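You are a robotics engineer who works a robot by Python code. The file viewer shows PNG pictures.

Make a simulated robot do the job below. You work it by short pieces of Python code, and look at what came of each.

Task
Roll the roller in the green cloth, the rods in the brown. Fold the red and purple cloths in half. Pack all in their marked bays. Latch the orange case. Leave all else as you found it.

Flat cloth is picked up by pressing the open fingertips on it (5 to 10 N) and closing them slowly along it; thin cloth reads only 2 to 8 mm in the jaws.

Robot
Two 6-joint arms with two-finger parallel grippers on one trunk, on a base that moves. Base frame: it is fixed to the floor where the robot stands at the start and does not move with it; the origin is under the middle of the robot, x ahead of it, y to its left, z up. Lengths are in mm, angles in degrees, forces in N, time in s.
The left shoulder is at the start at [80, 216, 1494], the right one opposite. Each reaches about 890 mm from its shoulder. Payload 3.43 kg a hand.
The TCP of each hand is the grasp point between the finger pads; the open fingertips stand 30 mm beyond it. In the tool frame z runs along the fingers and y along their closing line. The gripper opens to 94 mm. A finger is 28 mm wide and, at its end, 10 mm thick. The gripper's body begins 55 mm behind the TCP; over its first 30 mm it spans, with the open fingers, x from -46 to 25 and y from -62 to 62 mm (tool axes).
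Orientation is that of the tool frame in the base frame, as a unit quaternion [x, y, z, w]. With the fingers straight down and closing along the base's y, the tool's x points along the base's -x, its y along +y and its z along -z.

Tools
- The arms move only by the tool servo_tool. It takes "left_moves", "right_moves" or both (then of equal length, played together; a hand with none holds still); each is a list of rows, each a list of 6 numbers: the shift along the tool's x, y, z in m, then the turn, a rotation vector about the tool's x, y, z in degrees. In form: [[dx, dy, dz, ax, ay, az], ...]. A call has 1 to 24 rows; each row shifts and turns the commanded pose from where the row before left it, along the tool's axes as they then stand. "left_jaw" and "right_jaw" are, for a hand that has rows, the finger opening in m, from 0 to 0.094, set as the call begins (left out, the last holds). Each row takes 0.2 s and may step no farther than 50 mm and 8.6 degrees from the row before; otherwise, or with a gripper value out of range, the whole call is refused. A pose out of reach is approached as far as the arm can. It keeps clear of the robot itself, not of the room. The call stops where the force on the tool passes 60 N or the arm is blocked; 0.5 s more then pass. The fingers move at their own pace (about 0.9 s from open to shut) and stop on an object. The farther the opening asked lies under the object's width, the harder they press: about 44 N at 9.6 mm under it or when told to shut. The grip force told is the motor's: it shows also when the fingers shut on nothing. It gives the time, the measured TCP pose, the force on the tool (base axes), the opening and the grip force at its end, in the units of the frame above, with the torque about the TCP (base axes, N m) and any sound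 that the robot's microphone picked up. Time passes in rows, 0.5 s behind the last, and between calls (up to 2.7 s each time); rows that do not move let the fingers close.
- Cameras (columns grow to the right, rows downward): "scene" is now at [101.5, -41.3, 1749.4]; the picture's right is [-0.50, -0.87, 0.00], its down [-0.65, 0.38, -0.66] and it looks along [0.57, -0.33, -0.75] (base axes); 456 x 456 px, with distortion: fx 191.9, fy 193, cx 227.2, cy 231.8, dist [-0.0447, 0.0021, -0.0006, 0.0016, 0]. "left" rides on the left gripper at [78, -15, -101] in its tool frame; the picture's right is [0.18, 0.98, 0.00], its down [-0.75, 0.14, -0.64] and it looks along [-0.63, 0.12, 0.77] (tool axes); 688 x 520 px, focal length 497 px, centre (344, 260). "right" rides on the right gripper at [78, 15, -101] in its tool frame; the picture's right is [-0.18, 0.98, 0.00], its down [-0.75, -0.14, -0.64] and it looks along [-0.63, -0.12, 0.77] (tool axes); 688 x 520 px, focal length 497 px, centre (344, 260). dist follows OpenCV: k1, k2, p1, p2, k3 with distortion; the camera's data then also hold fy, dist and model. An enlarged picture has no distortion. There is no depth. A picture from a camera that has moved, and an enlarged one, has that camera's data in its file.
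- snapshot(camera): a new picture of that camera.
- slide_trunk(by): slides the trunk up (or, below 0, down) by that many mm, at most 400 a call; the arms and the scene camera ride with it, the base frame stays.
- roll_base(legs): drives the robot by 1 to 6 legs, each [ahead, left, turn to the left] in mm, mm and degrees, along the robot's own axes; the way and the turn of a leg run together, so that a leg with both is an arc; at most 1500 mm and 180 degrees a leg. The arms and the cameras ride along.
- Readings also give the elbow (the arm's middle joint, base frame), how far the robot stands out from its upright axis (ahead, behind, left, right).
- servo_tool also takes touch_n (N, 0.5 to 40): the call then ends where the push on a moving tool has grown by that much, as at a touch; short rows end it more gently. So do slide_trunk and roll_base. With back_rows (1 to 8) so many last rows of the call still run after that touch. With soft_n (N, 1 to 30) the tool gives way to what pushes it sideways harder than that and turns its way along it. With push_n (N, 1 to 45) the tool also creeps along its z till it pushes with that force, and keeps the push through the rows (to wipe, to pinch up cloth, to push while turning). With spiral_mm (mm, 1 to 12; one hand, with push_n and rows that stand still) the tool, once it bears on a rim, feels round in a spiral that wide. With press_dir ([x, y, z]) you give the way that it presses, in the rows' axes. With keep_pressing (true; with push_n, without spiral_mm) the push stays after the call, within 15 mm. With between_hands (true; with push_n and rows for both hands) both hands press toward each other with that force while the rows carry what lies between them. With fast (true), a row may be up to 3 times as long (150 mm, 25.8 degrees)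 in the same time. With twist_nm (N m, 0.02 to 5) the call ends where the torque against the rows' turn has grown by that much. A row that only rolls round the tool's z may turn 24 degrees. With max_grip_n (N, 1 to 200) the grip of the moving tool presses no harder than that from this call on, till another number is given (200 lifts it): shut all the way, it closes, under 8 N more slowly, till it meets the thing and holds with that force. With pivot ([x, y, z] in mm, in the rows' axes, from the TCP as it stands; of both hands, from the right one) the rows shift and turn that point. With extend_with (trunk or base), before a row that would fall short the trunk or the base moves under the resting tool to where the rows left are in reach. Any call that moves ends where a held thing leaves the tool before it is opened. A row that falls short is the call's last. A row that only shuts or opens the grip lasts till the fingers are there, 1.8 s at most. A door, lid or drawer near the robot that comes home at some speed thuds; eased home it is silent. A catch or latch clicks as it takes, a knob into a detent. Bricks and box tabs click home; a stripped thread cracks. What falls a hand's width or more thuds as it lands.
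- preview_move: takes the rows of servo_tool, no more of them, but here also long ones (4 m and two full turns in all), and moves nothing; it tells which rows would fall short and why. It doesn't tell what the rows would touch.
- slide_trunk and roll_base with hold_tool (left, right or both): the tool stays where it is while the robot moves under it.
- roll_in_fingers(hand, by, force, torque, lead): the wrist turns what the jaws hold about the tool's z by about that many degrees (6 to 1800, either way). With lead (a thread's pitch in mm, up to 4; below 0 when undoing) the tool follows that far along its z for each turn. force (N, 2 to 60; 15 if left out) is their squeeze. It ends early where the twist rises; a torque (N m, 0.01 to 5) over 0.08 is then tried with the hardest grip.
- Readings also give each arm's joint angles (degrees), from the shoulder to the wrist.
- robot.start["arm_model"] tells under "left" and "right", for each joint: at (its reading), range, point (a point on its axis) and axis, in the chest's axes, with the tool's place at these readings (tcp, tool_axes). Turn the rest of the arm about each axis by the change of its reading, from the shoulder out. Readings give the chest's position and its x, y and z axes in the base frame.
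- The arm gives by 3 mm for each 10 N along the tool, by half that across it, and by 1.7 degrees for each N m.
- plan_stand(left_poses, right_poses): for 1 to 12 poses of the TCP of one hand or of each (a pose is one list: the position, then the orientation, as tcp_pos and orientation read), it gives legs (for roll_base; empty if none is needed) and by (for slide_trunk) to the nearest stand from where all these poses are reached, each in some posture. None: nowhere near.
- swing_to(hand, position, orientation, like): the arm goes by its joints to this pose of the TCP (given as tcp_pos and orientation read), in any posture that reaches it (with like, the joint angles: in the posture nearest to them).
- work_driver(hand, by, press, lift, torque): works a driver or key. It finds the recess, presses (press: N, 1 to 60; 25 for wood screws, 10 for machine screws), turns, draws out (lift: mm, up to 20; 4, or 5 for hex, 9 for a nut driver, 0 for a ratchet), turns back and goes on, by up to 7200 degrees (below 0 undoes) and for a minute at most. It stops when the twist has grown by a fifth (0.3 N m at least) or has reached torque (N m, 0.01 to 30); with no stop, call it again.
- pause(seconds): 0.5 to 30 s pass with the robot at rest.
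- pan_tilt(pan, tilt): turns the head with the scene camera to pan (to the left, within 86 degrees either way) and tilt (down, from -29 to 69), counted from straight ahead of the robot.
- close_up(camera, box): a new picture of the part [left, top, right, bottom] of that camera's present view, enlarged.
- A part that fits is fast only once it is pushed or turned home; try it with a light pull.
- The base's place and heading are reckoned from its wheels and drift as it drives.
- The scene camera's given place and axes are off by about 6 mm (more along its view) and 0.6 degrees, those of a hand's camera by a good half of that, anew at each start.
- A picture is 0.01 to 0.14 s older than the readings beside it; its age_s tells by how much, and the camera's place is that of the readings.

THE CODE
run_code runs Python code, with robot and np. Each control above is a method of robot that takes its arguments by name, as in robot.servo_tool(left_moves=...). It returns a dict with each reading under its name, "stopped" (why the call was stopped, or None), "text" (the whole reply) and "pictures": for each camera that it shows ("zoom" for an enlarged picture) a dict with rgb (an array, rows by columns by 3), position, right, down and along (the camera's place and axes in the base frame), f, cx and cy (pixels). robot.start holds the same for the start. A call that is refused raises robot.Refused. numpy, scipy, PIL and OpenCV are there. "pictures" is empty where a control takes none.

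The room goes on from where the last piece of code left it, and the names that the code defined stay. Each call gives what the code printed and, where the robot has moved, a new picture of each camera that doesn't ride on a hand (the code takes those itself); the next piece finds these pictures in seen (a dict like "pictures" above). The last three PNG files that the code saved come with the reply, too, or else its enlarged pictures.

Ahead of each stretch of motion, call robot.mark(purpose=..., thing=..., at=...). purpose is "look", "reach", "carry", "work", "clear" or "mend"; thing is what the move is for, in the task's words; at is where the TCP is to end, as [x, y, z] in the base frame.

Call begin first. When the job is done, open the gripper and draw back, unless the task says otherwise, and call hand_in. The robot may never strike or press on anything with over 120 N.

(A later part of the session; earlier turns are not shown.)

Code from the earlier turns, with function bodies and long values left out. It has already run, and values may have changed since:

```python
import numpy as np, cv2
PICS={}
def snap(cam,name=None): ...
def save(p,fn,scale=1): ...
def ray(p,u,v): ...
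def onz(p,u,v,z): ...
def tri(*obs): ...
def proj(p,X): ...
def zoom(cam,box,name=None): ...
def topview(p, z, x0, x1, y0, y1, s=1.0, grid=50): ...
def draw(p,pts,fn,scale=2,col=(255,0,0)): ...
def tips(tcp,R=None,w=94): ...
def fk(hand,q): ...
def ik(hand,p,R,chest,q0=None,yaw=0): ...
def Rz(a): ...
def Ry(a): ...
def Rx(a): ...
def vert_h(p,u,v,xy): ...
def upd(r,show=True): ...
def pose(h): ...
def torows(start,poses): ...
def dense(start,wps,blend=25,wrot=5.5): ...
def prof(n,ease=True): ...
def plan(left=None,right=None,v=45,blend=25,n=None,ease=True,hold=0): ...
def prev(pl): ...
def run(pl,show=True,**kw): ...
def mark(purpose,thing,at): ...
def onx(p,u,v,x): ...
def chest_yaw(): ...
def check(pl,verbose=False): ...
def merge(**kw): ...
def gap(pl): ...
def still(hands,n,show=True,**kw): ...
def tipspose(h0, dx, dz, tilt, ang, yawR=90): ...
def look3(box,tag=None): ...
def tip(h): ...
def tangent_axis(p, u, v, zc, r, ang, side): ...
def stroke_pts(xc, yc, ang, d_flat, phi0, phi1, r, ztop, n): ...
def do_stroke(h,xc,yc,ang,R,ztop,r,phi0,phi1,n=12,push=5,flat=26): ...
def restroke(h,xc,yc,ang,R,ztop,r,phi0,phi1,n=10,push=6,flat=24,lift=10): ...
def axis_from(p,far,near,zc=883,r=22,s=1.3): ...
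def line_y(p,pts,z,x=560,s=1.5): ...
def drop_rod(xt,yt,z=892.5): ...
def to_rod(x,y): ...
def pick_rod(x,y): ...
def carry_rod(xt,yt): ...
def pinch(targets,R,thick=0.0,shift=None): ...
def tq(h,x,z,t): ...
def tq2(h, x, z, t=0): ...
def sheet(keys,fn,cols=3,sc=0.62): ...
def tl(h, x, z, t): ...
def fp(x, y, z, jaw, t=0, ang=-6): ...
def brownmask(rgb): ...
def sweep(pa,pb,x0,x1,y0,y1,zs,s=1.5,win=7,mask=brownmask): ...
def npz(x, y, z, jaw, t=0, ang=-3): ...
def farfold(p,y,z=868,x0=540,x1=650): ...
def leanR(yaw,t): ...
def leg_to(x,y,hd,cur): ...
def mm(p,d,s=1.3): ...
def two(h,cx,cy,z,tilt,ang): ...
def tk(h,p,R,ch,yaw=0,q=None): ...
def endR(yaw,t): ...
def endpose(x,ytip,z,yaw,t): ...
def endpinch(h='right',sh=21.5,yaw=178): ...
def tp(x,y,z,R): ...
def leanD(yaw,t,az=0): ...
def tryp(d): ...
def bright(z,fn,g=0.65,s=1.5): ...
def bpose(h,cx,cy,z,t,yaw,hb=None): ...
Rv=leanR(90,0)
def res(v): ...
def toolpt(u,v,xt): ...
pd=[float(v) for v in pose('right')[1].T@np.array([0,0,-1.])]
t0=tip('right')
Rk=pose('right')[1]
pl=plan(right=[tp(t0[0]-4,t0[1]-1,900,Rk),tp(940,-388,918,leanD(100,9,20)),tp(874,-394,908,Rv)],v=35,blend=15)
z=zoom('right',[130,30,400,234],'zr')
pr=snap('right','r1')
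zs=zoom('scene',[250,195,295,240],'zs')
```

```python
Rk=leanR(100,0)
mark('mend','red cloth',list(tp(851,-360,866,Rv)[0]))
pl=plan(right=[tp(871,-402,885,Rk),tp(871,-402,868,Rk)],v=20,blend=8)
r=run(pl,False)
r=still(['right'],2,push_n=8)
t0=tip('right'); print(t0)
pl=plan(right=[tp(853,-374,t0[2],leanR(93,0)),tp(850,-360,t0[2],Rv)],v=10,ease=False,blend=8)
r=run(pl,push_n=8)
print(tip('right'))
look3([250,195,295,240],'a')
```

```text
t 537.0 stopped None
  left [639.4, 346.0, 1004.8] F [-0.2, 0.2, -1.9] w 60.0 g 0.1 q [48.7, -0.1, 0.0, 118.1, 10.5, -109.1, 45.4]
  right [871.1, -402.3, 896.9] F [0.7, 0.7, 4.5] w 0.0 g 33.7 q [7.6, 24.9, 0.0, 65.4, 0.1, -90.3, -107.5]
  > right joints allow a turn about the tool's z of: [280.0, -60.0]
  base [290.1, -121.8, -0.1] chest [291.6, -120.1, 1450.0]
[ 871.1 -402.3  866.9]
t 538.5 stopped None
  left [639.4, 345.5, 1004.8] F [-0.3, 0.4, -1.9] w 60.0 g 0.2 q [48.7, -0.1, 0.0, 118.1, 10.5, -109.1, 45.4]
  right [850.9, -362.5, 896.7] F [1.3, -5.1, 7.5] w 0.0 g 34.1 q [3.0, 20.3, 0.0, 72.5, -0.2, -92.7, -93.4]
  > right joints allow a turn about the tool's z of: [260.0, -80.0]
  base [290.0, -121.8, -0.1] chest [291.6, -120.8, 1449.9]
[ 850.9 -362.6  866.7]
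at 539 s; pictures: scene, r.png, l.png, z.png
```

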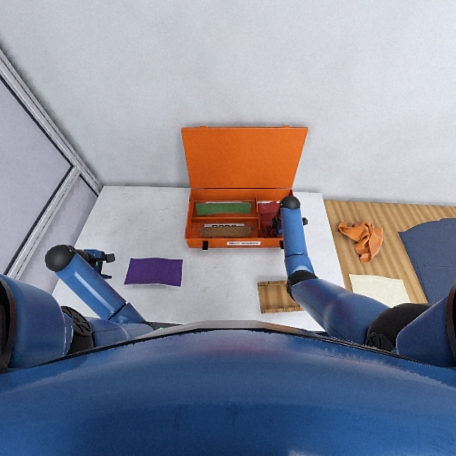

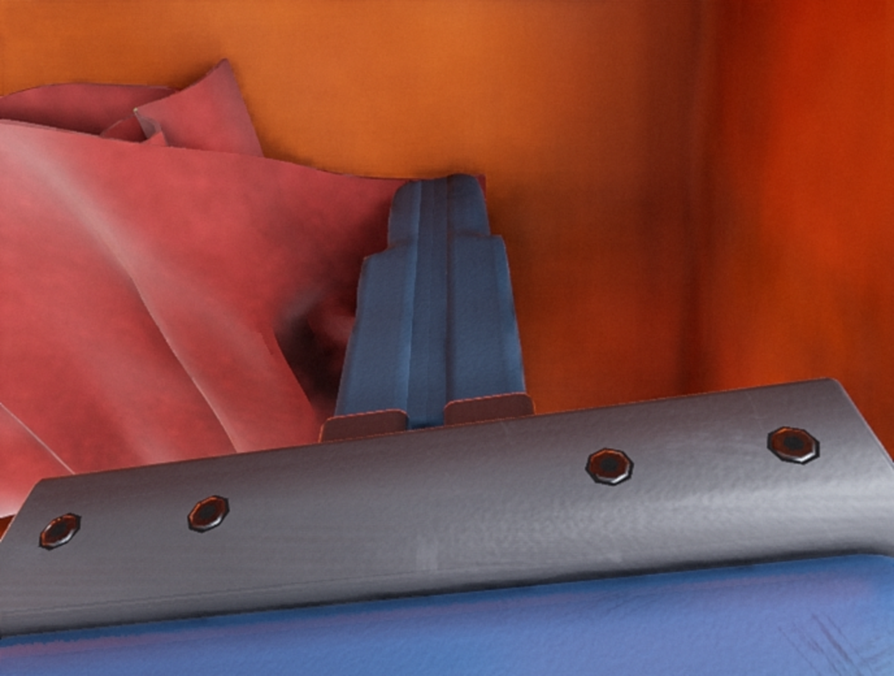

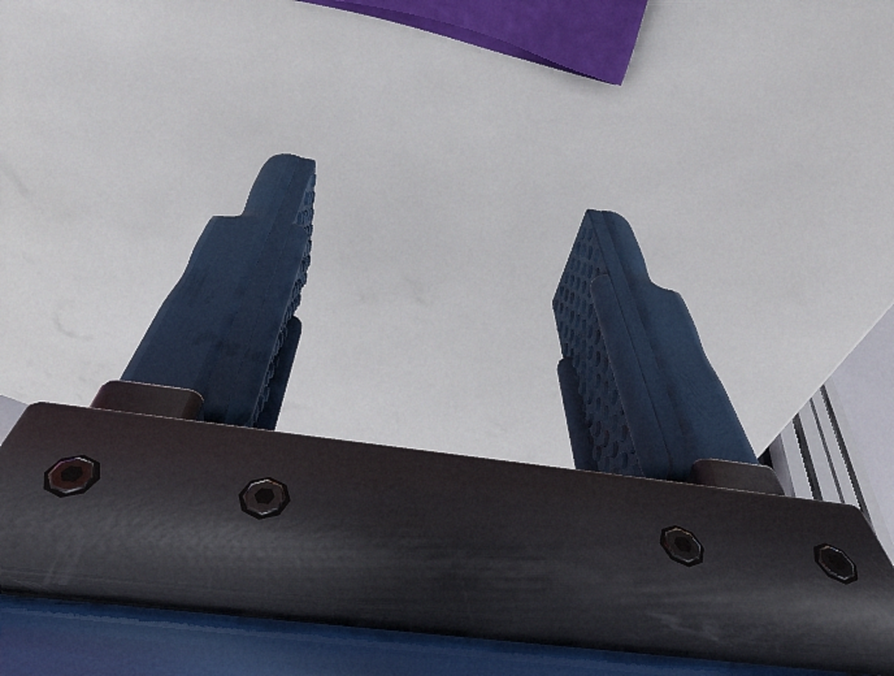

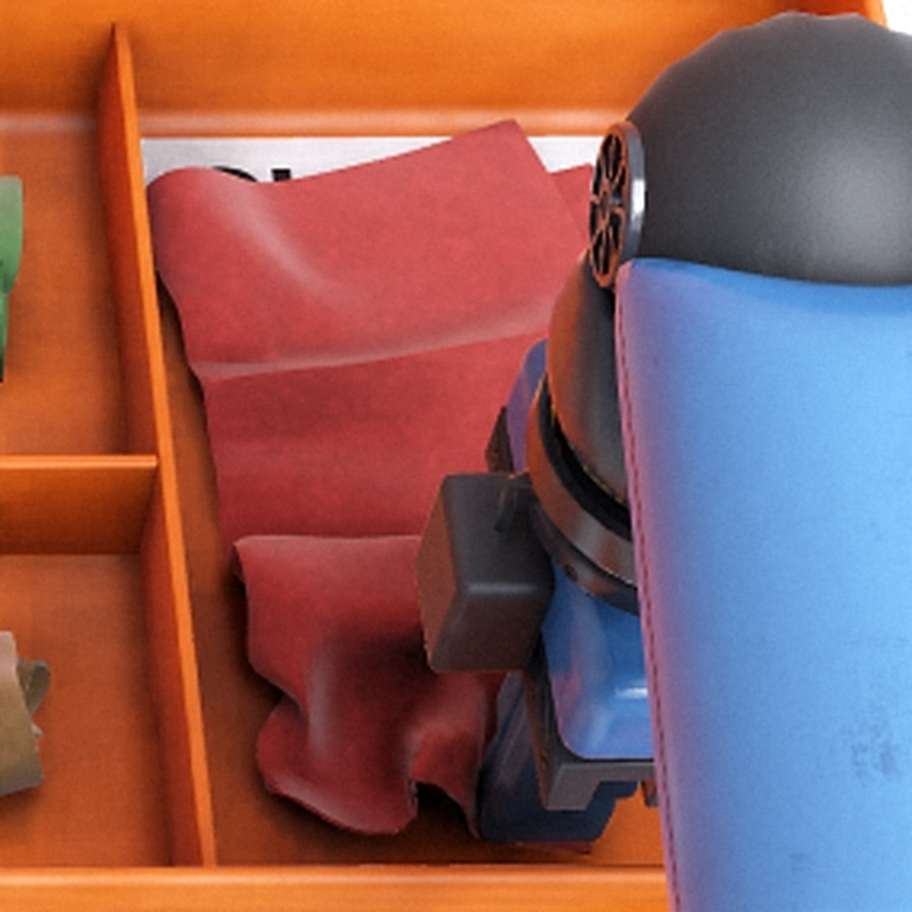

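```python
z=zoom('right',[0,10,240,191],'zr'); bright(z,'zr.png',0.55,1.3)
pr=snap('right','r1')
print(mm(pr,{'bot corner':(225,59,866),'bot hem at top edge':(262,155,867),'bot apex z880':(136,109,880),'bot apex z872':(136,109,872),'front fold':(175,90,866),'bot flat edge':(60,85,865.5),'top edge a':(150,143,880),'top edge b':(0,120,872),'top edge c':(300,168,870),'top corner':(485,177,866)},s=1.3))
```

```text
{'bot corner': [886.8, -410.7, 866.0], 'bot hem at top edge': [886.3, -391.0, 867.0], 'bot apex z880': [901.1, -408.5, 880.0], 'bot apex z872': [905.4, -406.3, 872.0], 'front fold': [899.1, -406.8, 866.0], 'bot flat edge': [921.8, -411.8, 865.5], 'top edge a': [901.6, -402.0, 880.0], 'top edge b': [933.1, -409.1, 872.0], 'top edge c': [878.3, -387.9, 870.0], 'top corner': [840.1, -377.0, 866.0]}
at 539 s; pictures: zr.png
```

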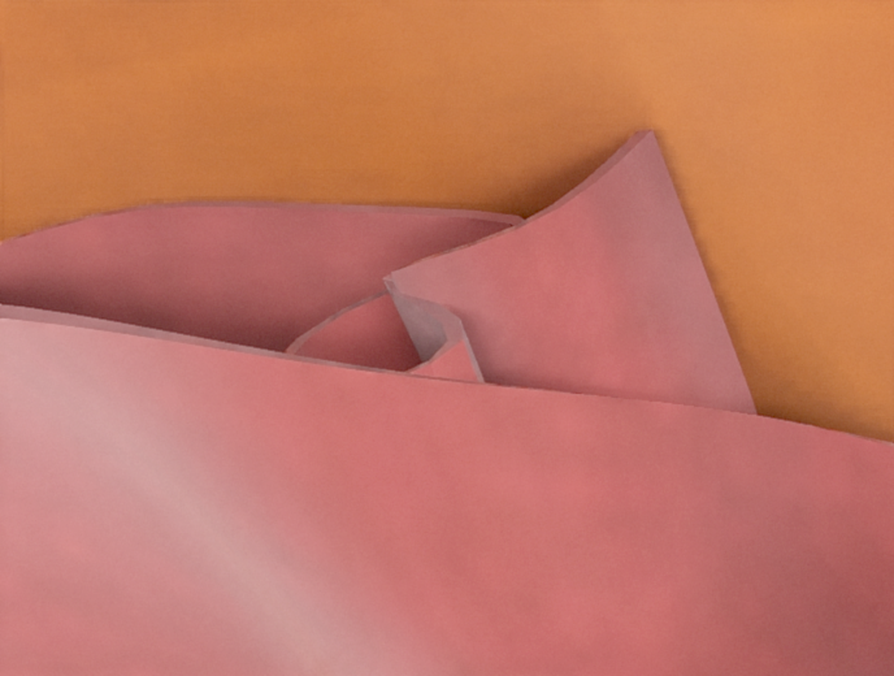

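```python
t0=tip('right')
def RL(tx,ty,yaw=90):
    # tx>0 lean toward robot, ty>0 top of hand toward +y
    t=np.hypot(tx,ty)
    az=np.degrees(np.arctan2(-ty,tx))
    return leanD(yaw,t,az)
Rk=RL(2,1.5); print(Rk[:,2].round(3))
mark('mend','red cloth',list(tp(835,-411,868,RL(-8,1.5))[0]))
pl=plan(right=[tp(t0[0]+1,t0[1]-2,892,Rv),tp(880,-400,900,Rk),tp(895,-412,890,Rk),tp(895,-412,874,Rk)],v=25,blend=10)
prev(pl)
r=run(pl)
look3([250,195,295,240],'a')
```

```text
[ 0. -0. -1.]
every row is in reach
t 540.2 stopped None
  left [639.7, 345.7, 1004.8] F [-0.4, 0.2, -2.4] w 60.0 g 0.1 q [48.7, -0.1, 0.0, 118.2, 10.5, -109.1, 45.4]
  right [892.7, -409.5, 900.7] F [0.0, 1.5, 2.8] w 0.0 g 34.0 q [7.7, 27.8, 0.0, 61.5, -0.8, -87.3, -97.6]
  > right joints allow a turn about the tool's z of: [270.0, -70.0]
  base [290.1, -121.8, -0.1] chest [292.0, -120.5, 1449.9]
at 540 s; pictures: scene, r.png, l.png, z.png
```

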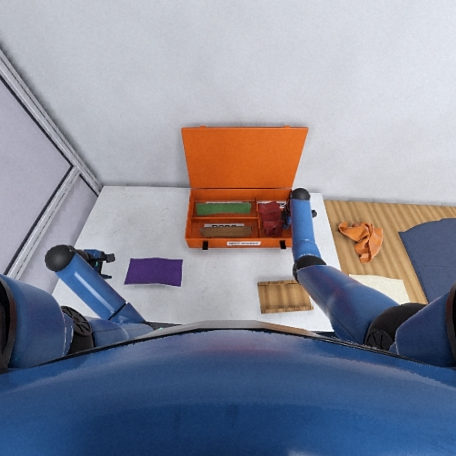

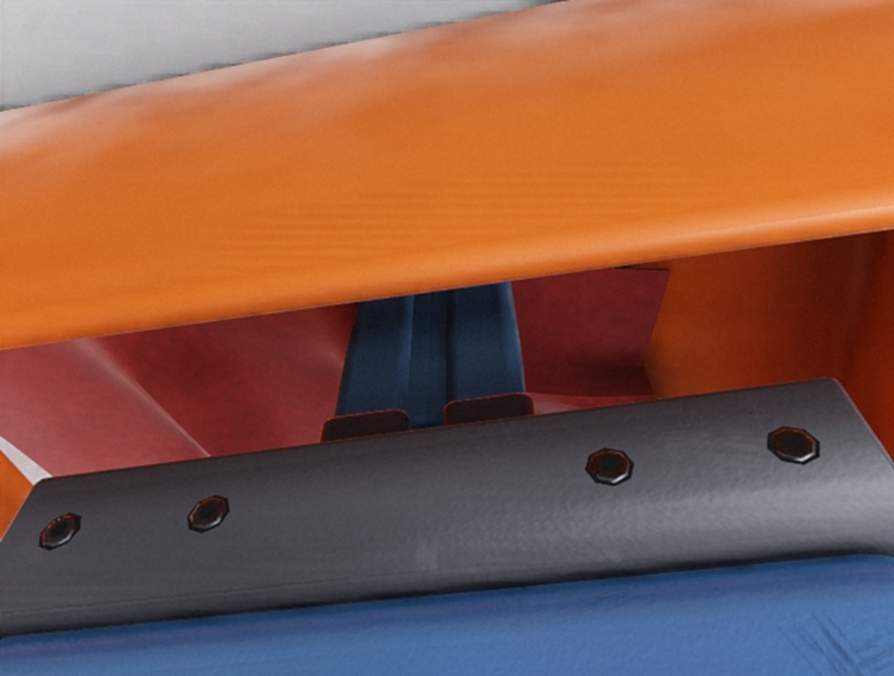

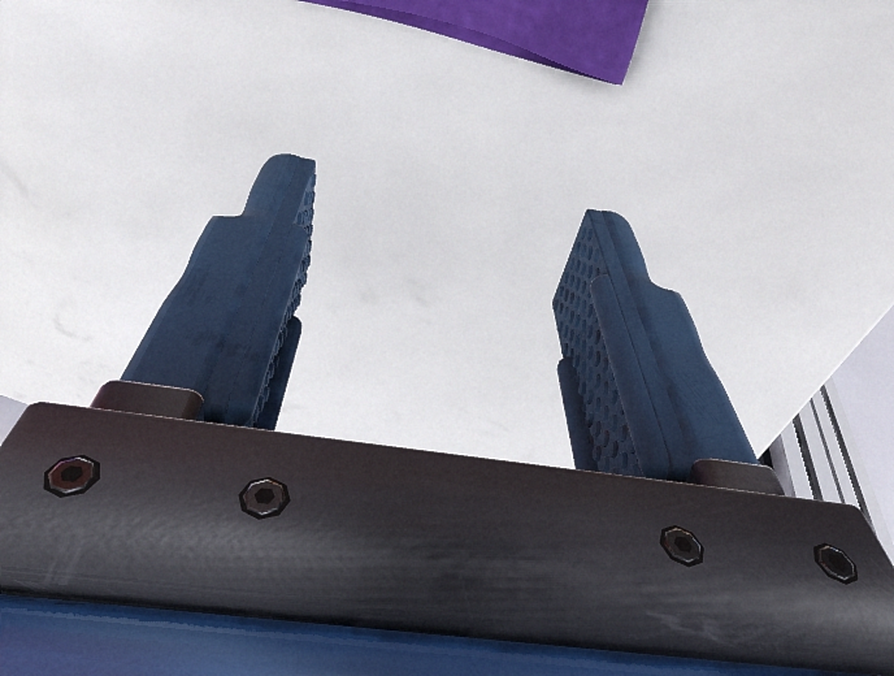

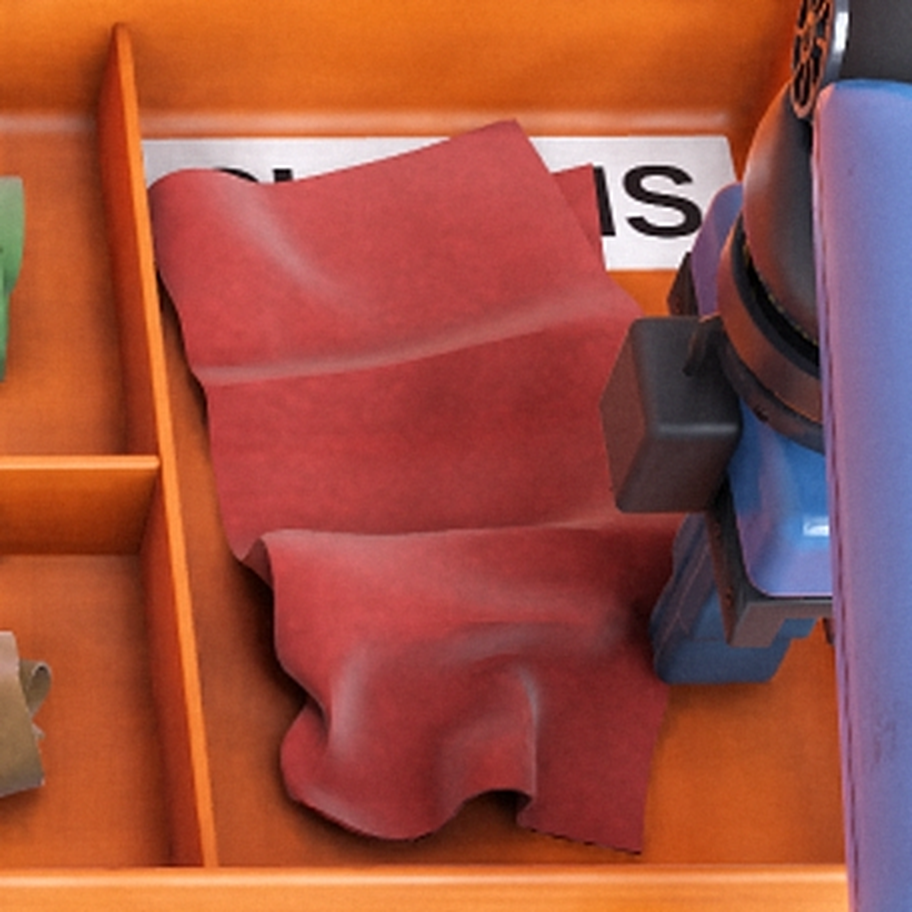

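```python
Rk=RL(3,1.5)
pl=plan(right=[tp(894,-415.5,870,Rk),tp(894,-415.5,867.5,Rk)],v=5,blend=2,ease=False)
r=run(pl,False)
r=still(['right'],2,push_n=8)
t0=tip('right'); print(t0)
pl=plan(right=[tp(t0[0]-35,t0[1]-1,t0[2],RL(0,1.5))],v=9,ease=False)
r=run(pl,push_n=8)
print(tip('right'))
look3([250,195,295,240],'a')
```

```text
t 541.5 stopped None
  left [639.3, 346.4, 1004.6] F [-0.3, 0.1, -2.6] w 60.0 g 0.0 q [48.7, -0.1, 0.0, 118.1, 10.5, -109.1, 45.4]
  right [892.8, -412.7, 899.1] F [0.6, 3.7, 7.3] w 0.0 g 34.0 q [7.9, 27.1, 0.0, 62.2, -1.2, -86.0, -98.0]
  > right joints allow a turn about the tool's z of: [270.0, -70.0]
  base [290.1, -121.7, -0.0] chest [291.5, -119.6, 1449.9]
[ 894.4 -413.5  869.2]
t 542.8 stopped None
  left [639.8, 346.2, 1004.6] F [-0.3, 0.0, -2.7] w 60.0 g 0.1 q [48.7, -0.1, 0.0, 118.1, 10.5, -109.1, 45.4]
  right [862.1, -415.3, 897.0] F [5.6, 1.6, 7.8] w 0.0 g 33.9 q [8.6, 22.9, 0.0, 68.5, -1.4, -90.8, -98.3]
  > right joints allow a turn about the tool's z of: [270.0, -70.0]
  base [290.2, -121.8, -0.0] chest [292.4, -120.0, 1449.9]
[ 862.4 -416.1  867. ]
at 543 s; pictures: scene, r.png, l.png, z.png
```

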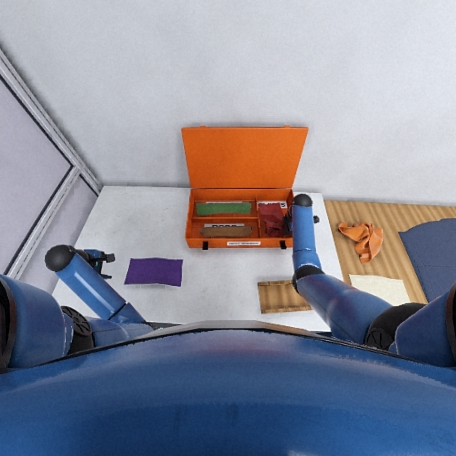

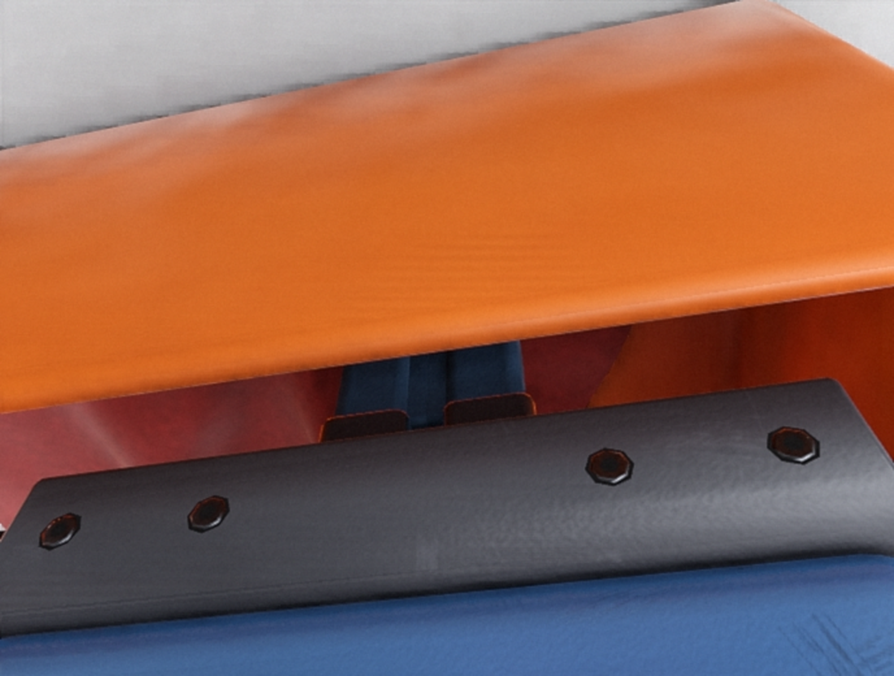

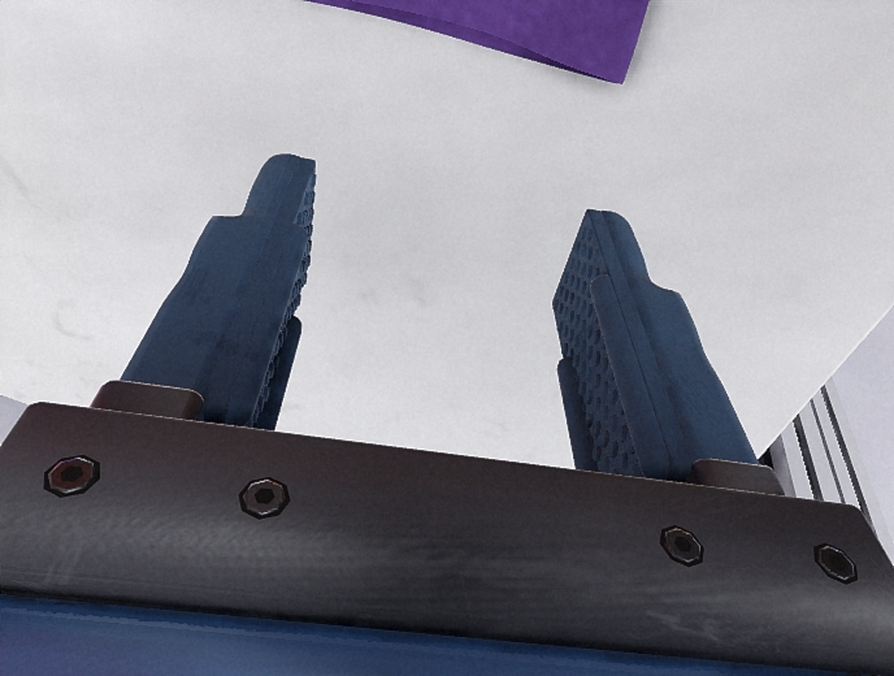

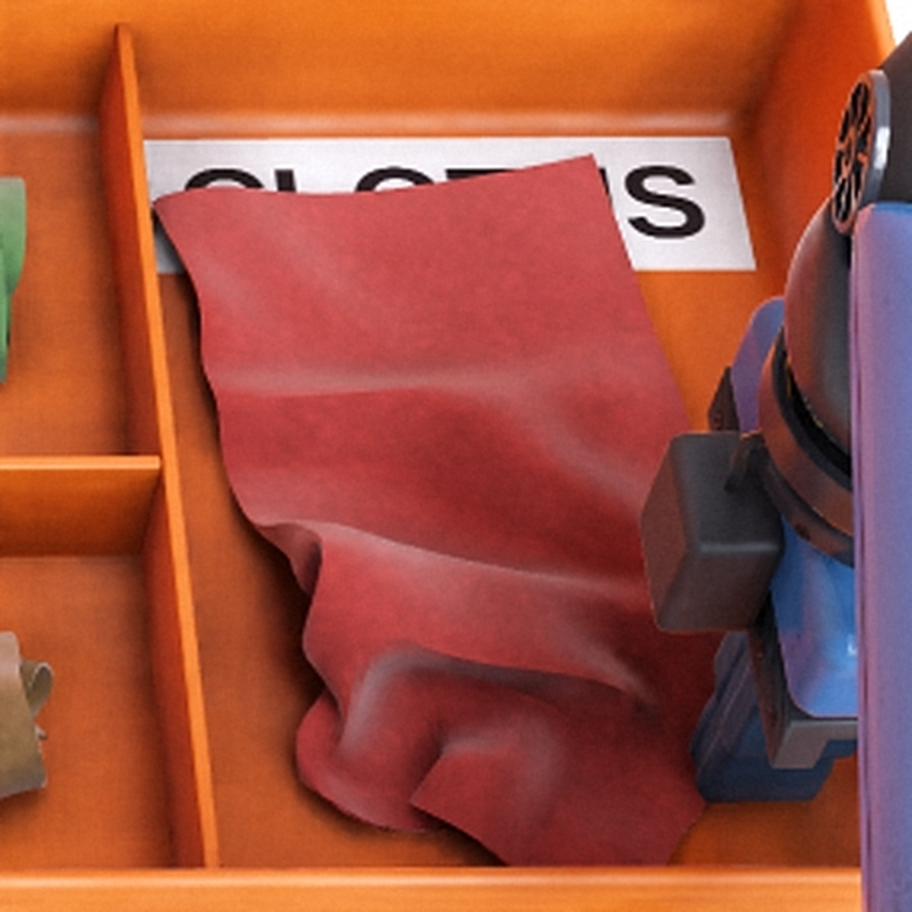

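```python
t0=tip('right')
mark('look','red cloth',list(tp(862,-392,906,Rv)[0]))
pl=plan(right=[tp(t0[0],t0[1]+1,890,Rv),tp(862,-392,908,Rv)],v=25,blend=10)
r=run(pl)
look3([250,195,295,240],'a')
```

```text
t 543.9 stopped None
  left [640.0, 345.8, 1004.7] F [-0.3, 0.2, -2.9] w 60.0 g 0.1 q [48.7, 0.0, 0.0, 118.2, 10.5, -109.1, 45.4]
  right [858.9, -391.7, 935.2] F [-0.2, 0.6, 1.0] w 0.0 g 34.0 q [6.4, 22.3, 0.0, 76.4, -0.2, -99.2, -96.5]
  > right joints allow a turn about the tool's z of: [260.0, -70.0]
  base [290.1, -121.7, -0.0] chest [292.5, -120.5, 1449.9]
at 544 s; pictures: scene, r.png, l.png, z.png
```

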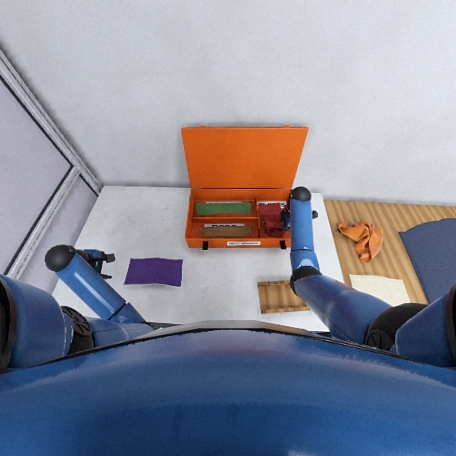

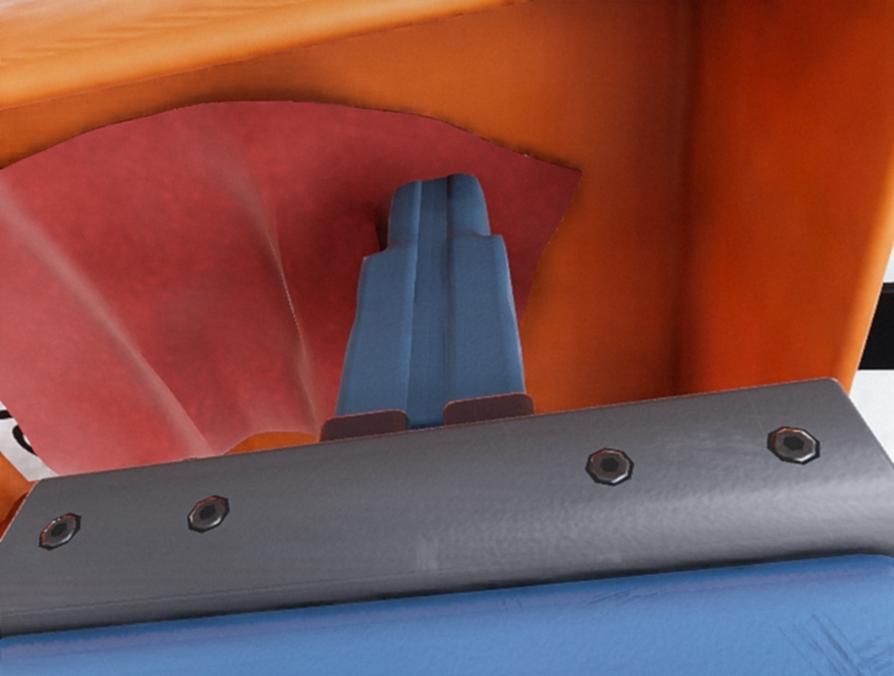

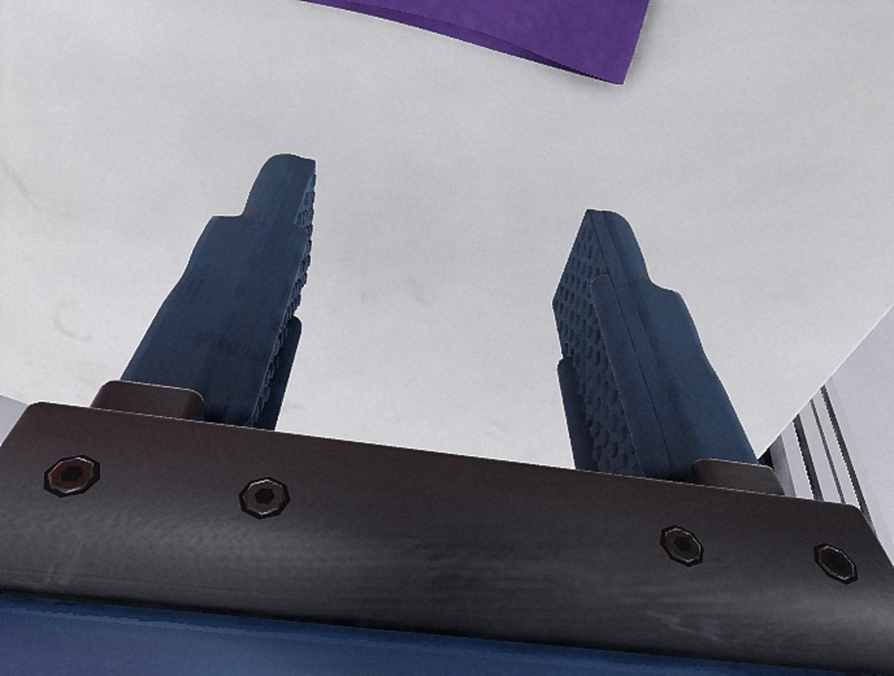

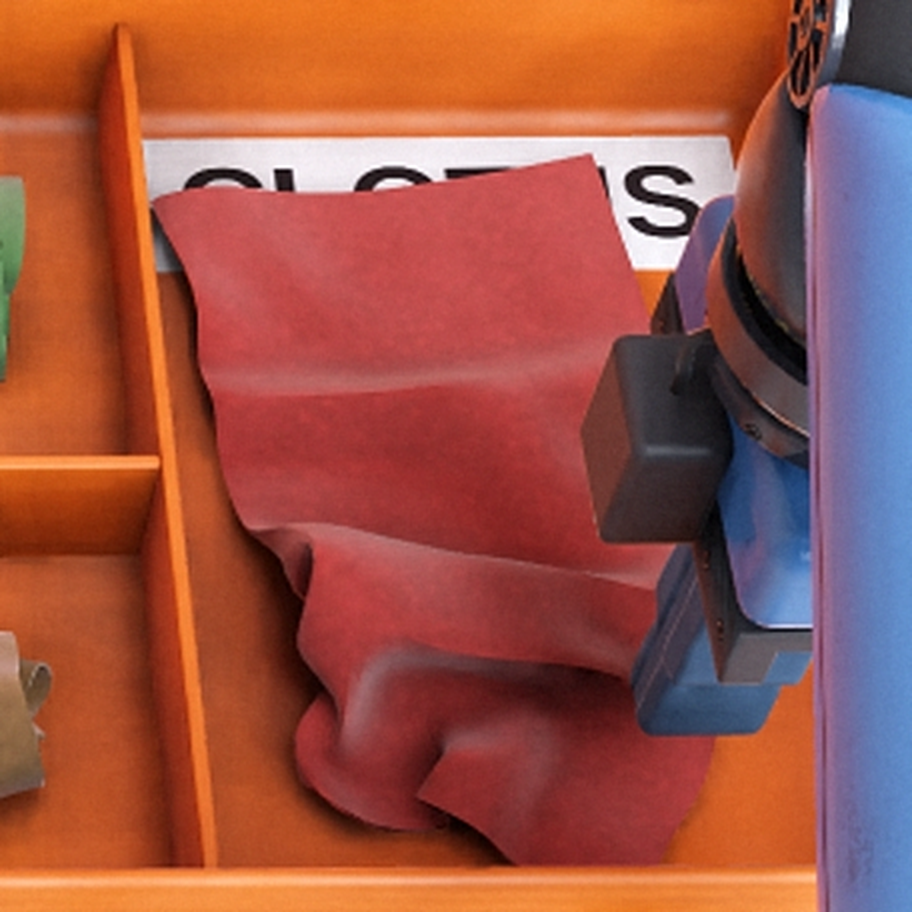

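```python
z=zoom('right',[130,40,400,244],'zr'); bright(z,'zr.png',0.55,1.3)
z=zoom('right',[300,40,480,176],'zr2'); bright(z,'zr2.png',0.55,1.3)
pr=snap('right','r1')
print(mm(pr,{'top corner':(582,171,866),'e1':(500,146,867),'e2':(400,111,870),'e3':(260,99,872),'e4':(130,120,870),'e5':(10,165,867),'hem':(530,280,867)},s=1.3))
zs=zoom('scene',[255,216,290,240],'zs'); bright(zs,'zs.png',0.6,2.0)
```

```text
{'top corner': [821.3, -384.2, 866.0], 'e1': [843.2, -396.3, 867.0], 'e2': [867.5, -411.8, 870.0], 'e3': [901.4, -422.1, 872.0], 'e4': [937.3, -422.6, 870.0], 'e5': [977.9, -416.2, 867.0], 'hem': [839.7, -350.4, 867.0]}
at 544 s; pictures: zr.png, zr2.png, zs.png
```

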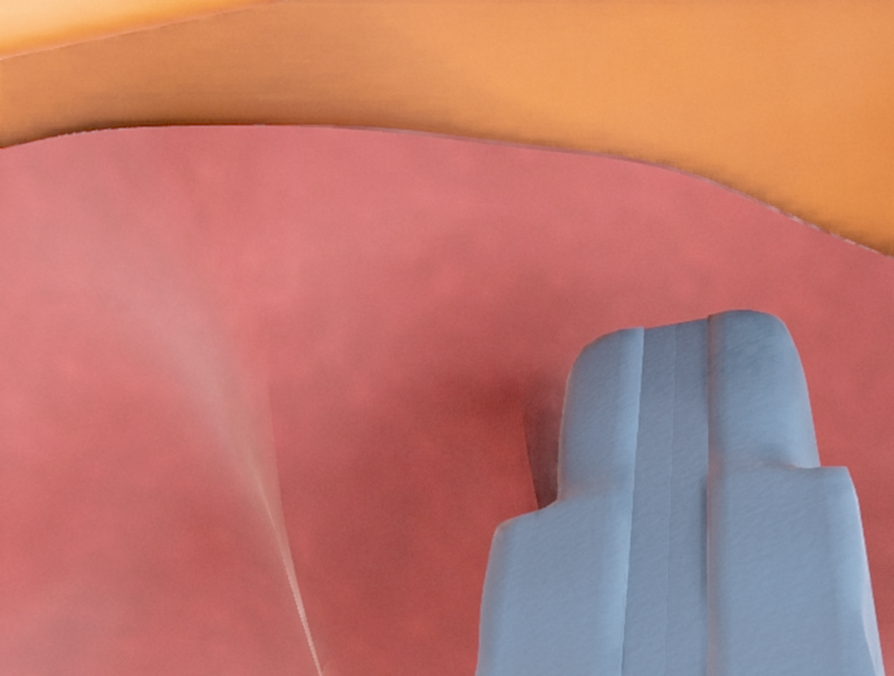

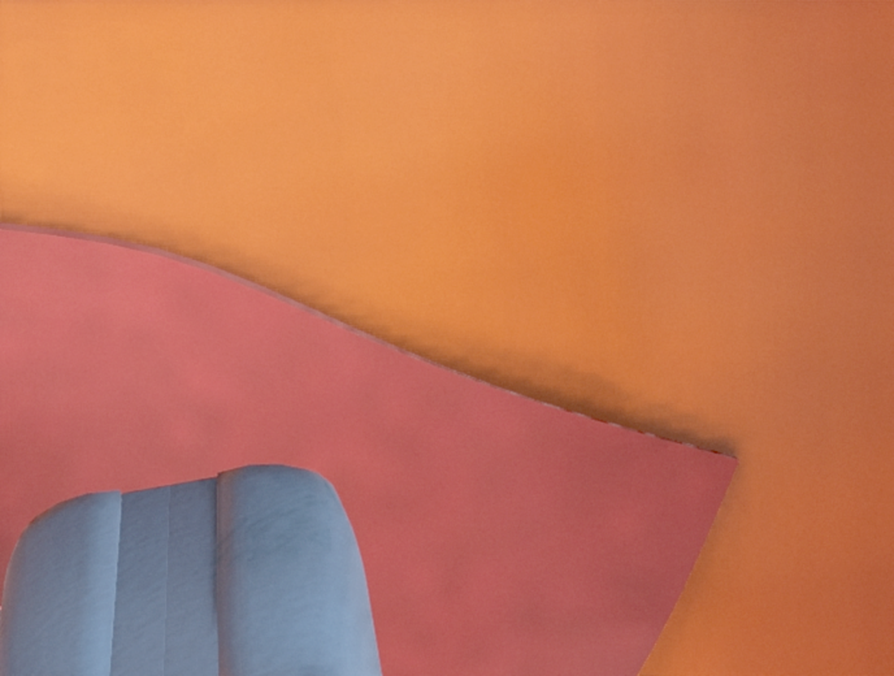

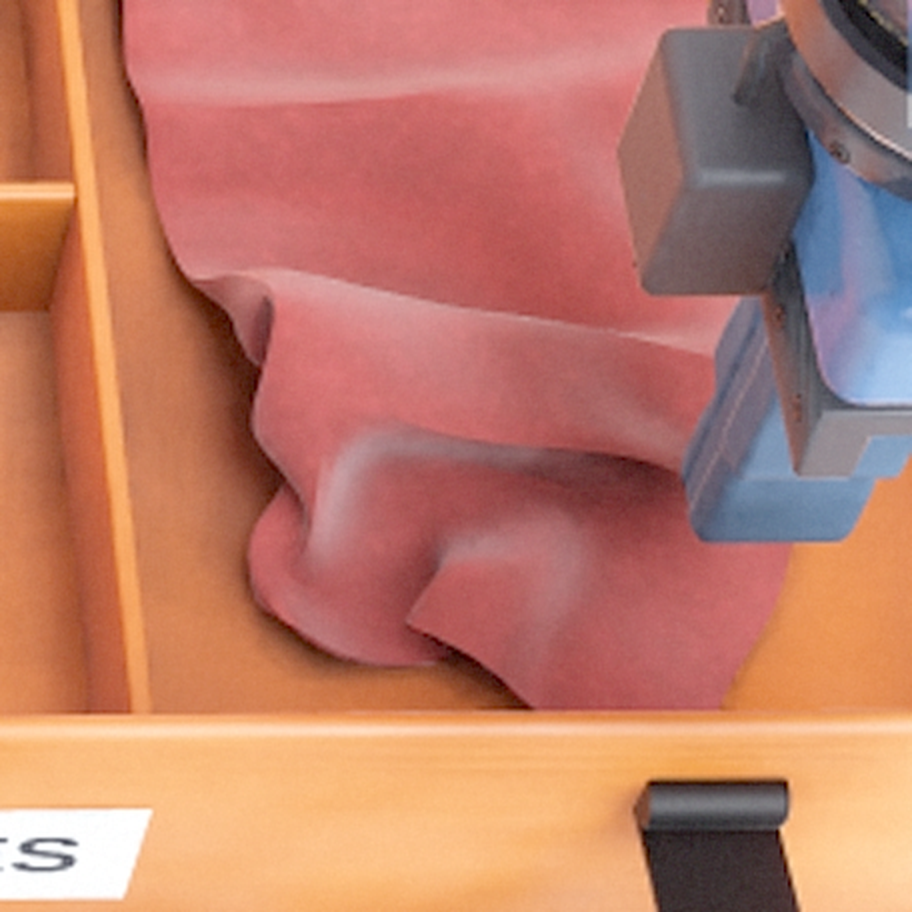

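```python
Rk=leanR(90,-1.3)
mark('mend','red cloth',list(tp(880,-391,867,Rk)[0]))
pl=plan(right=[tp(915,-391,903,Rk),tp(928,-391,890,Rk),tp(928,-391,869,Rk)],v=25,blend=10)
prev(pl)
r=run(pl,False)
r=still(['right'],3,push_n=10)
print(tip('right'), np.degrees(np.arcsin(pose('right')[1][0,2])))
def spread(w0,w1,sgn=1):
    n=max(1,int(round(abs(w1-w0)/20.8)))
    return upd(robot.servo_tool(right_moves=[[0,sgn*(w1-w0)/2/n/1000,0,0,0,0]]*n,right_jaw=w1/1000),True)
r=spread(0,42)
print(tip('right'))
look3([250,195,295,240],'a')
```

```text
every row is in reach
t 546.0 stopped None
  left [639.3, 346.1, 1004.7] F [-0.1, 0.0, -2.6] w 60.0 g 0.0 q [48.7, -0.1, 0.0, 118.1, 10.5, -109.1, 45.4]
  right [929.0, -391.3, 897.6] F [-0.7, 1.8, 9.5] w 0.0 g 34.0 q [5.5, 39.3, 0.0, 40.9, -0.3, -81.4, -95.6]
  > right joints allow a turn about the tool's z of: [260.0, -70.0]
  base [290.1, -121.8, -0.0] chest [291.5, -120.1, 1450.0]
[ 928.3 -391.4  867.6] -1.2963614992147086
t 547.0 stopped None
  left [639.9, 346.3, 1004.4] F [-0.3, 0.2, -2.5] w 60.0 g 0.1 q [48.7, -0.1, 0.0, 118.1, 10.5, -109.1, 45.4]
  right [910.7, -390.7, 898.6] F [5.3, 0.9, 6.8] w 41.5 g 0.0 q [5.8, 33.7, 0.0, 51.1, 0.0, -85.8, -96.0]
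  > right joints allow a turn about the tool's z of: [260.0, -70.0]
  base [290.1, -121.7, -0.0] chest [292.5, -119.8, 1449.9]
[ 910.1 -390.7  868.6]
at 547 s; pictures: scene, r.png, l.png, z.png
```

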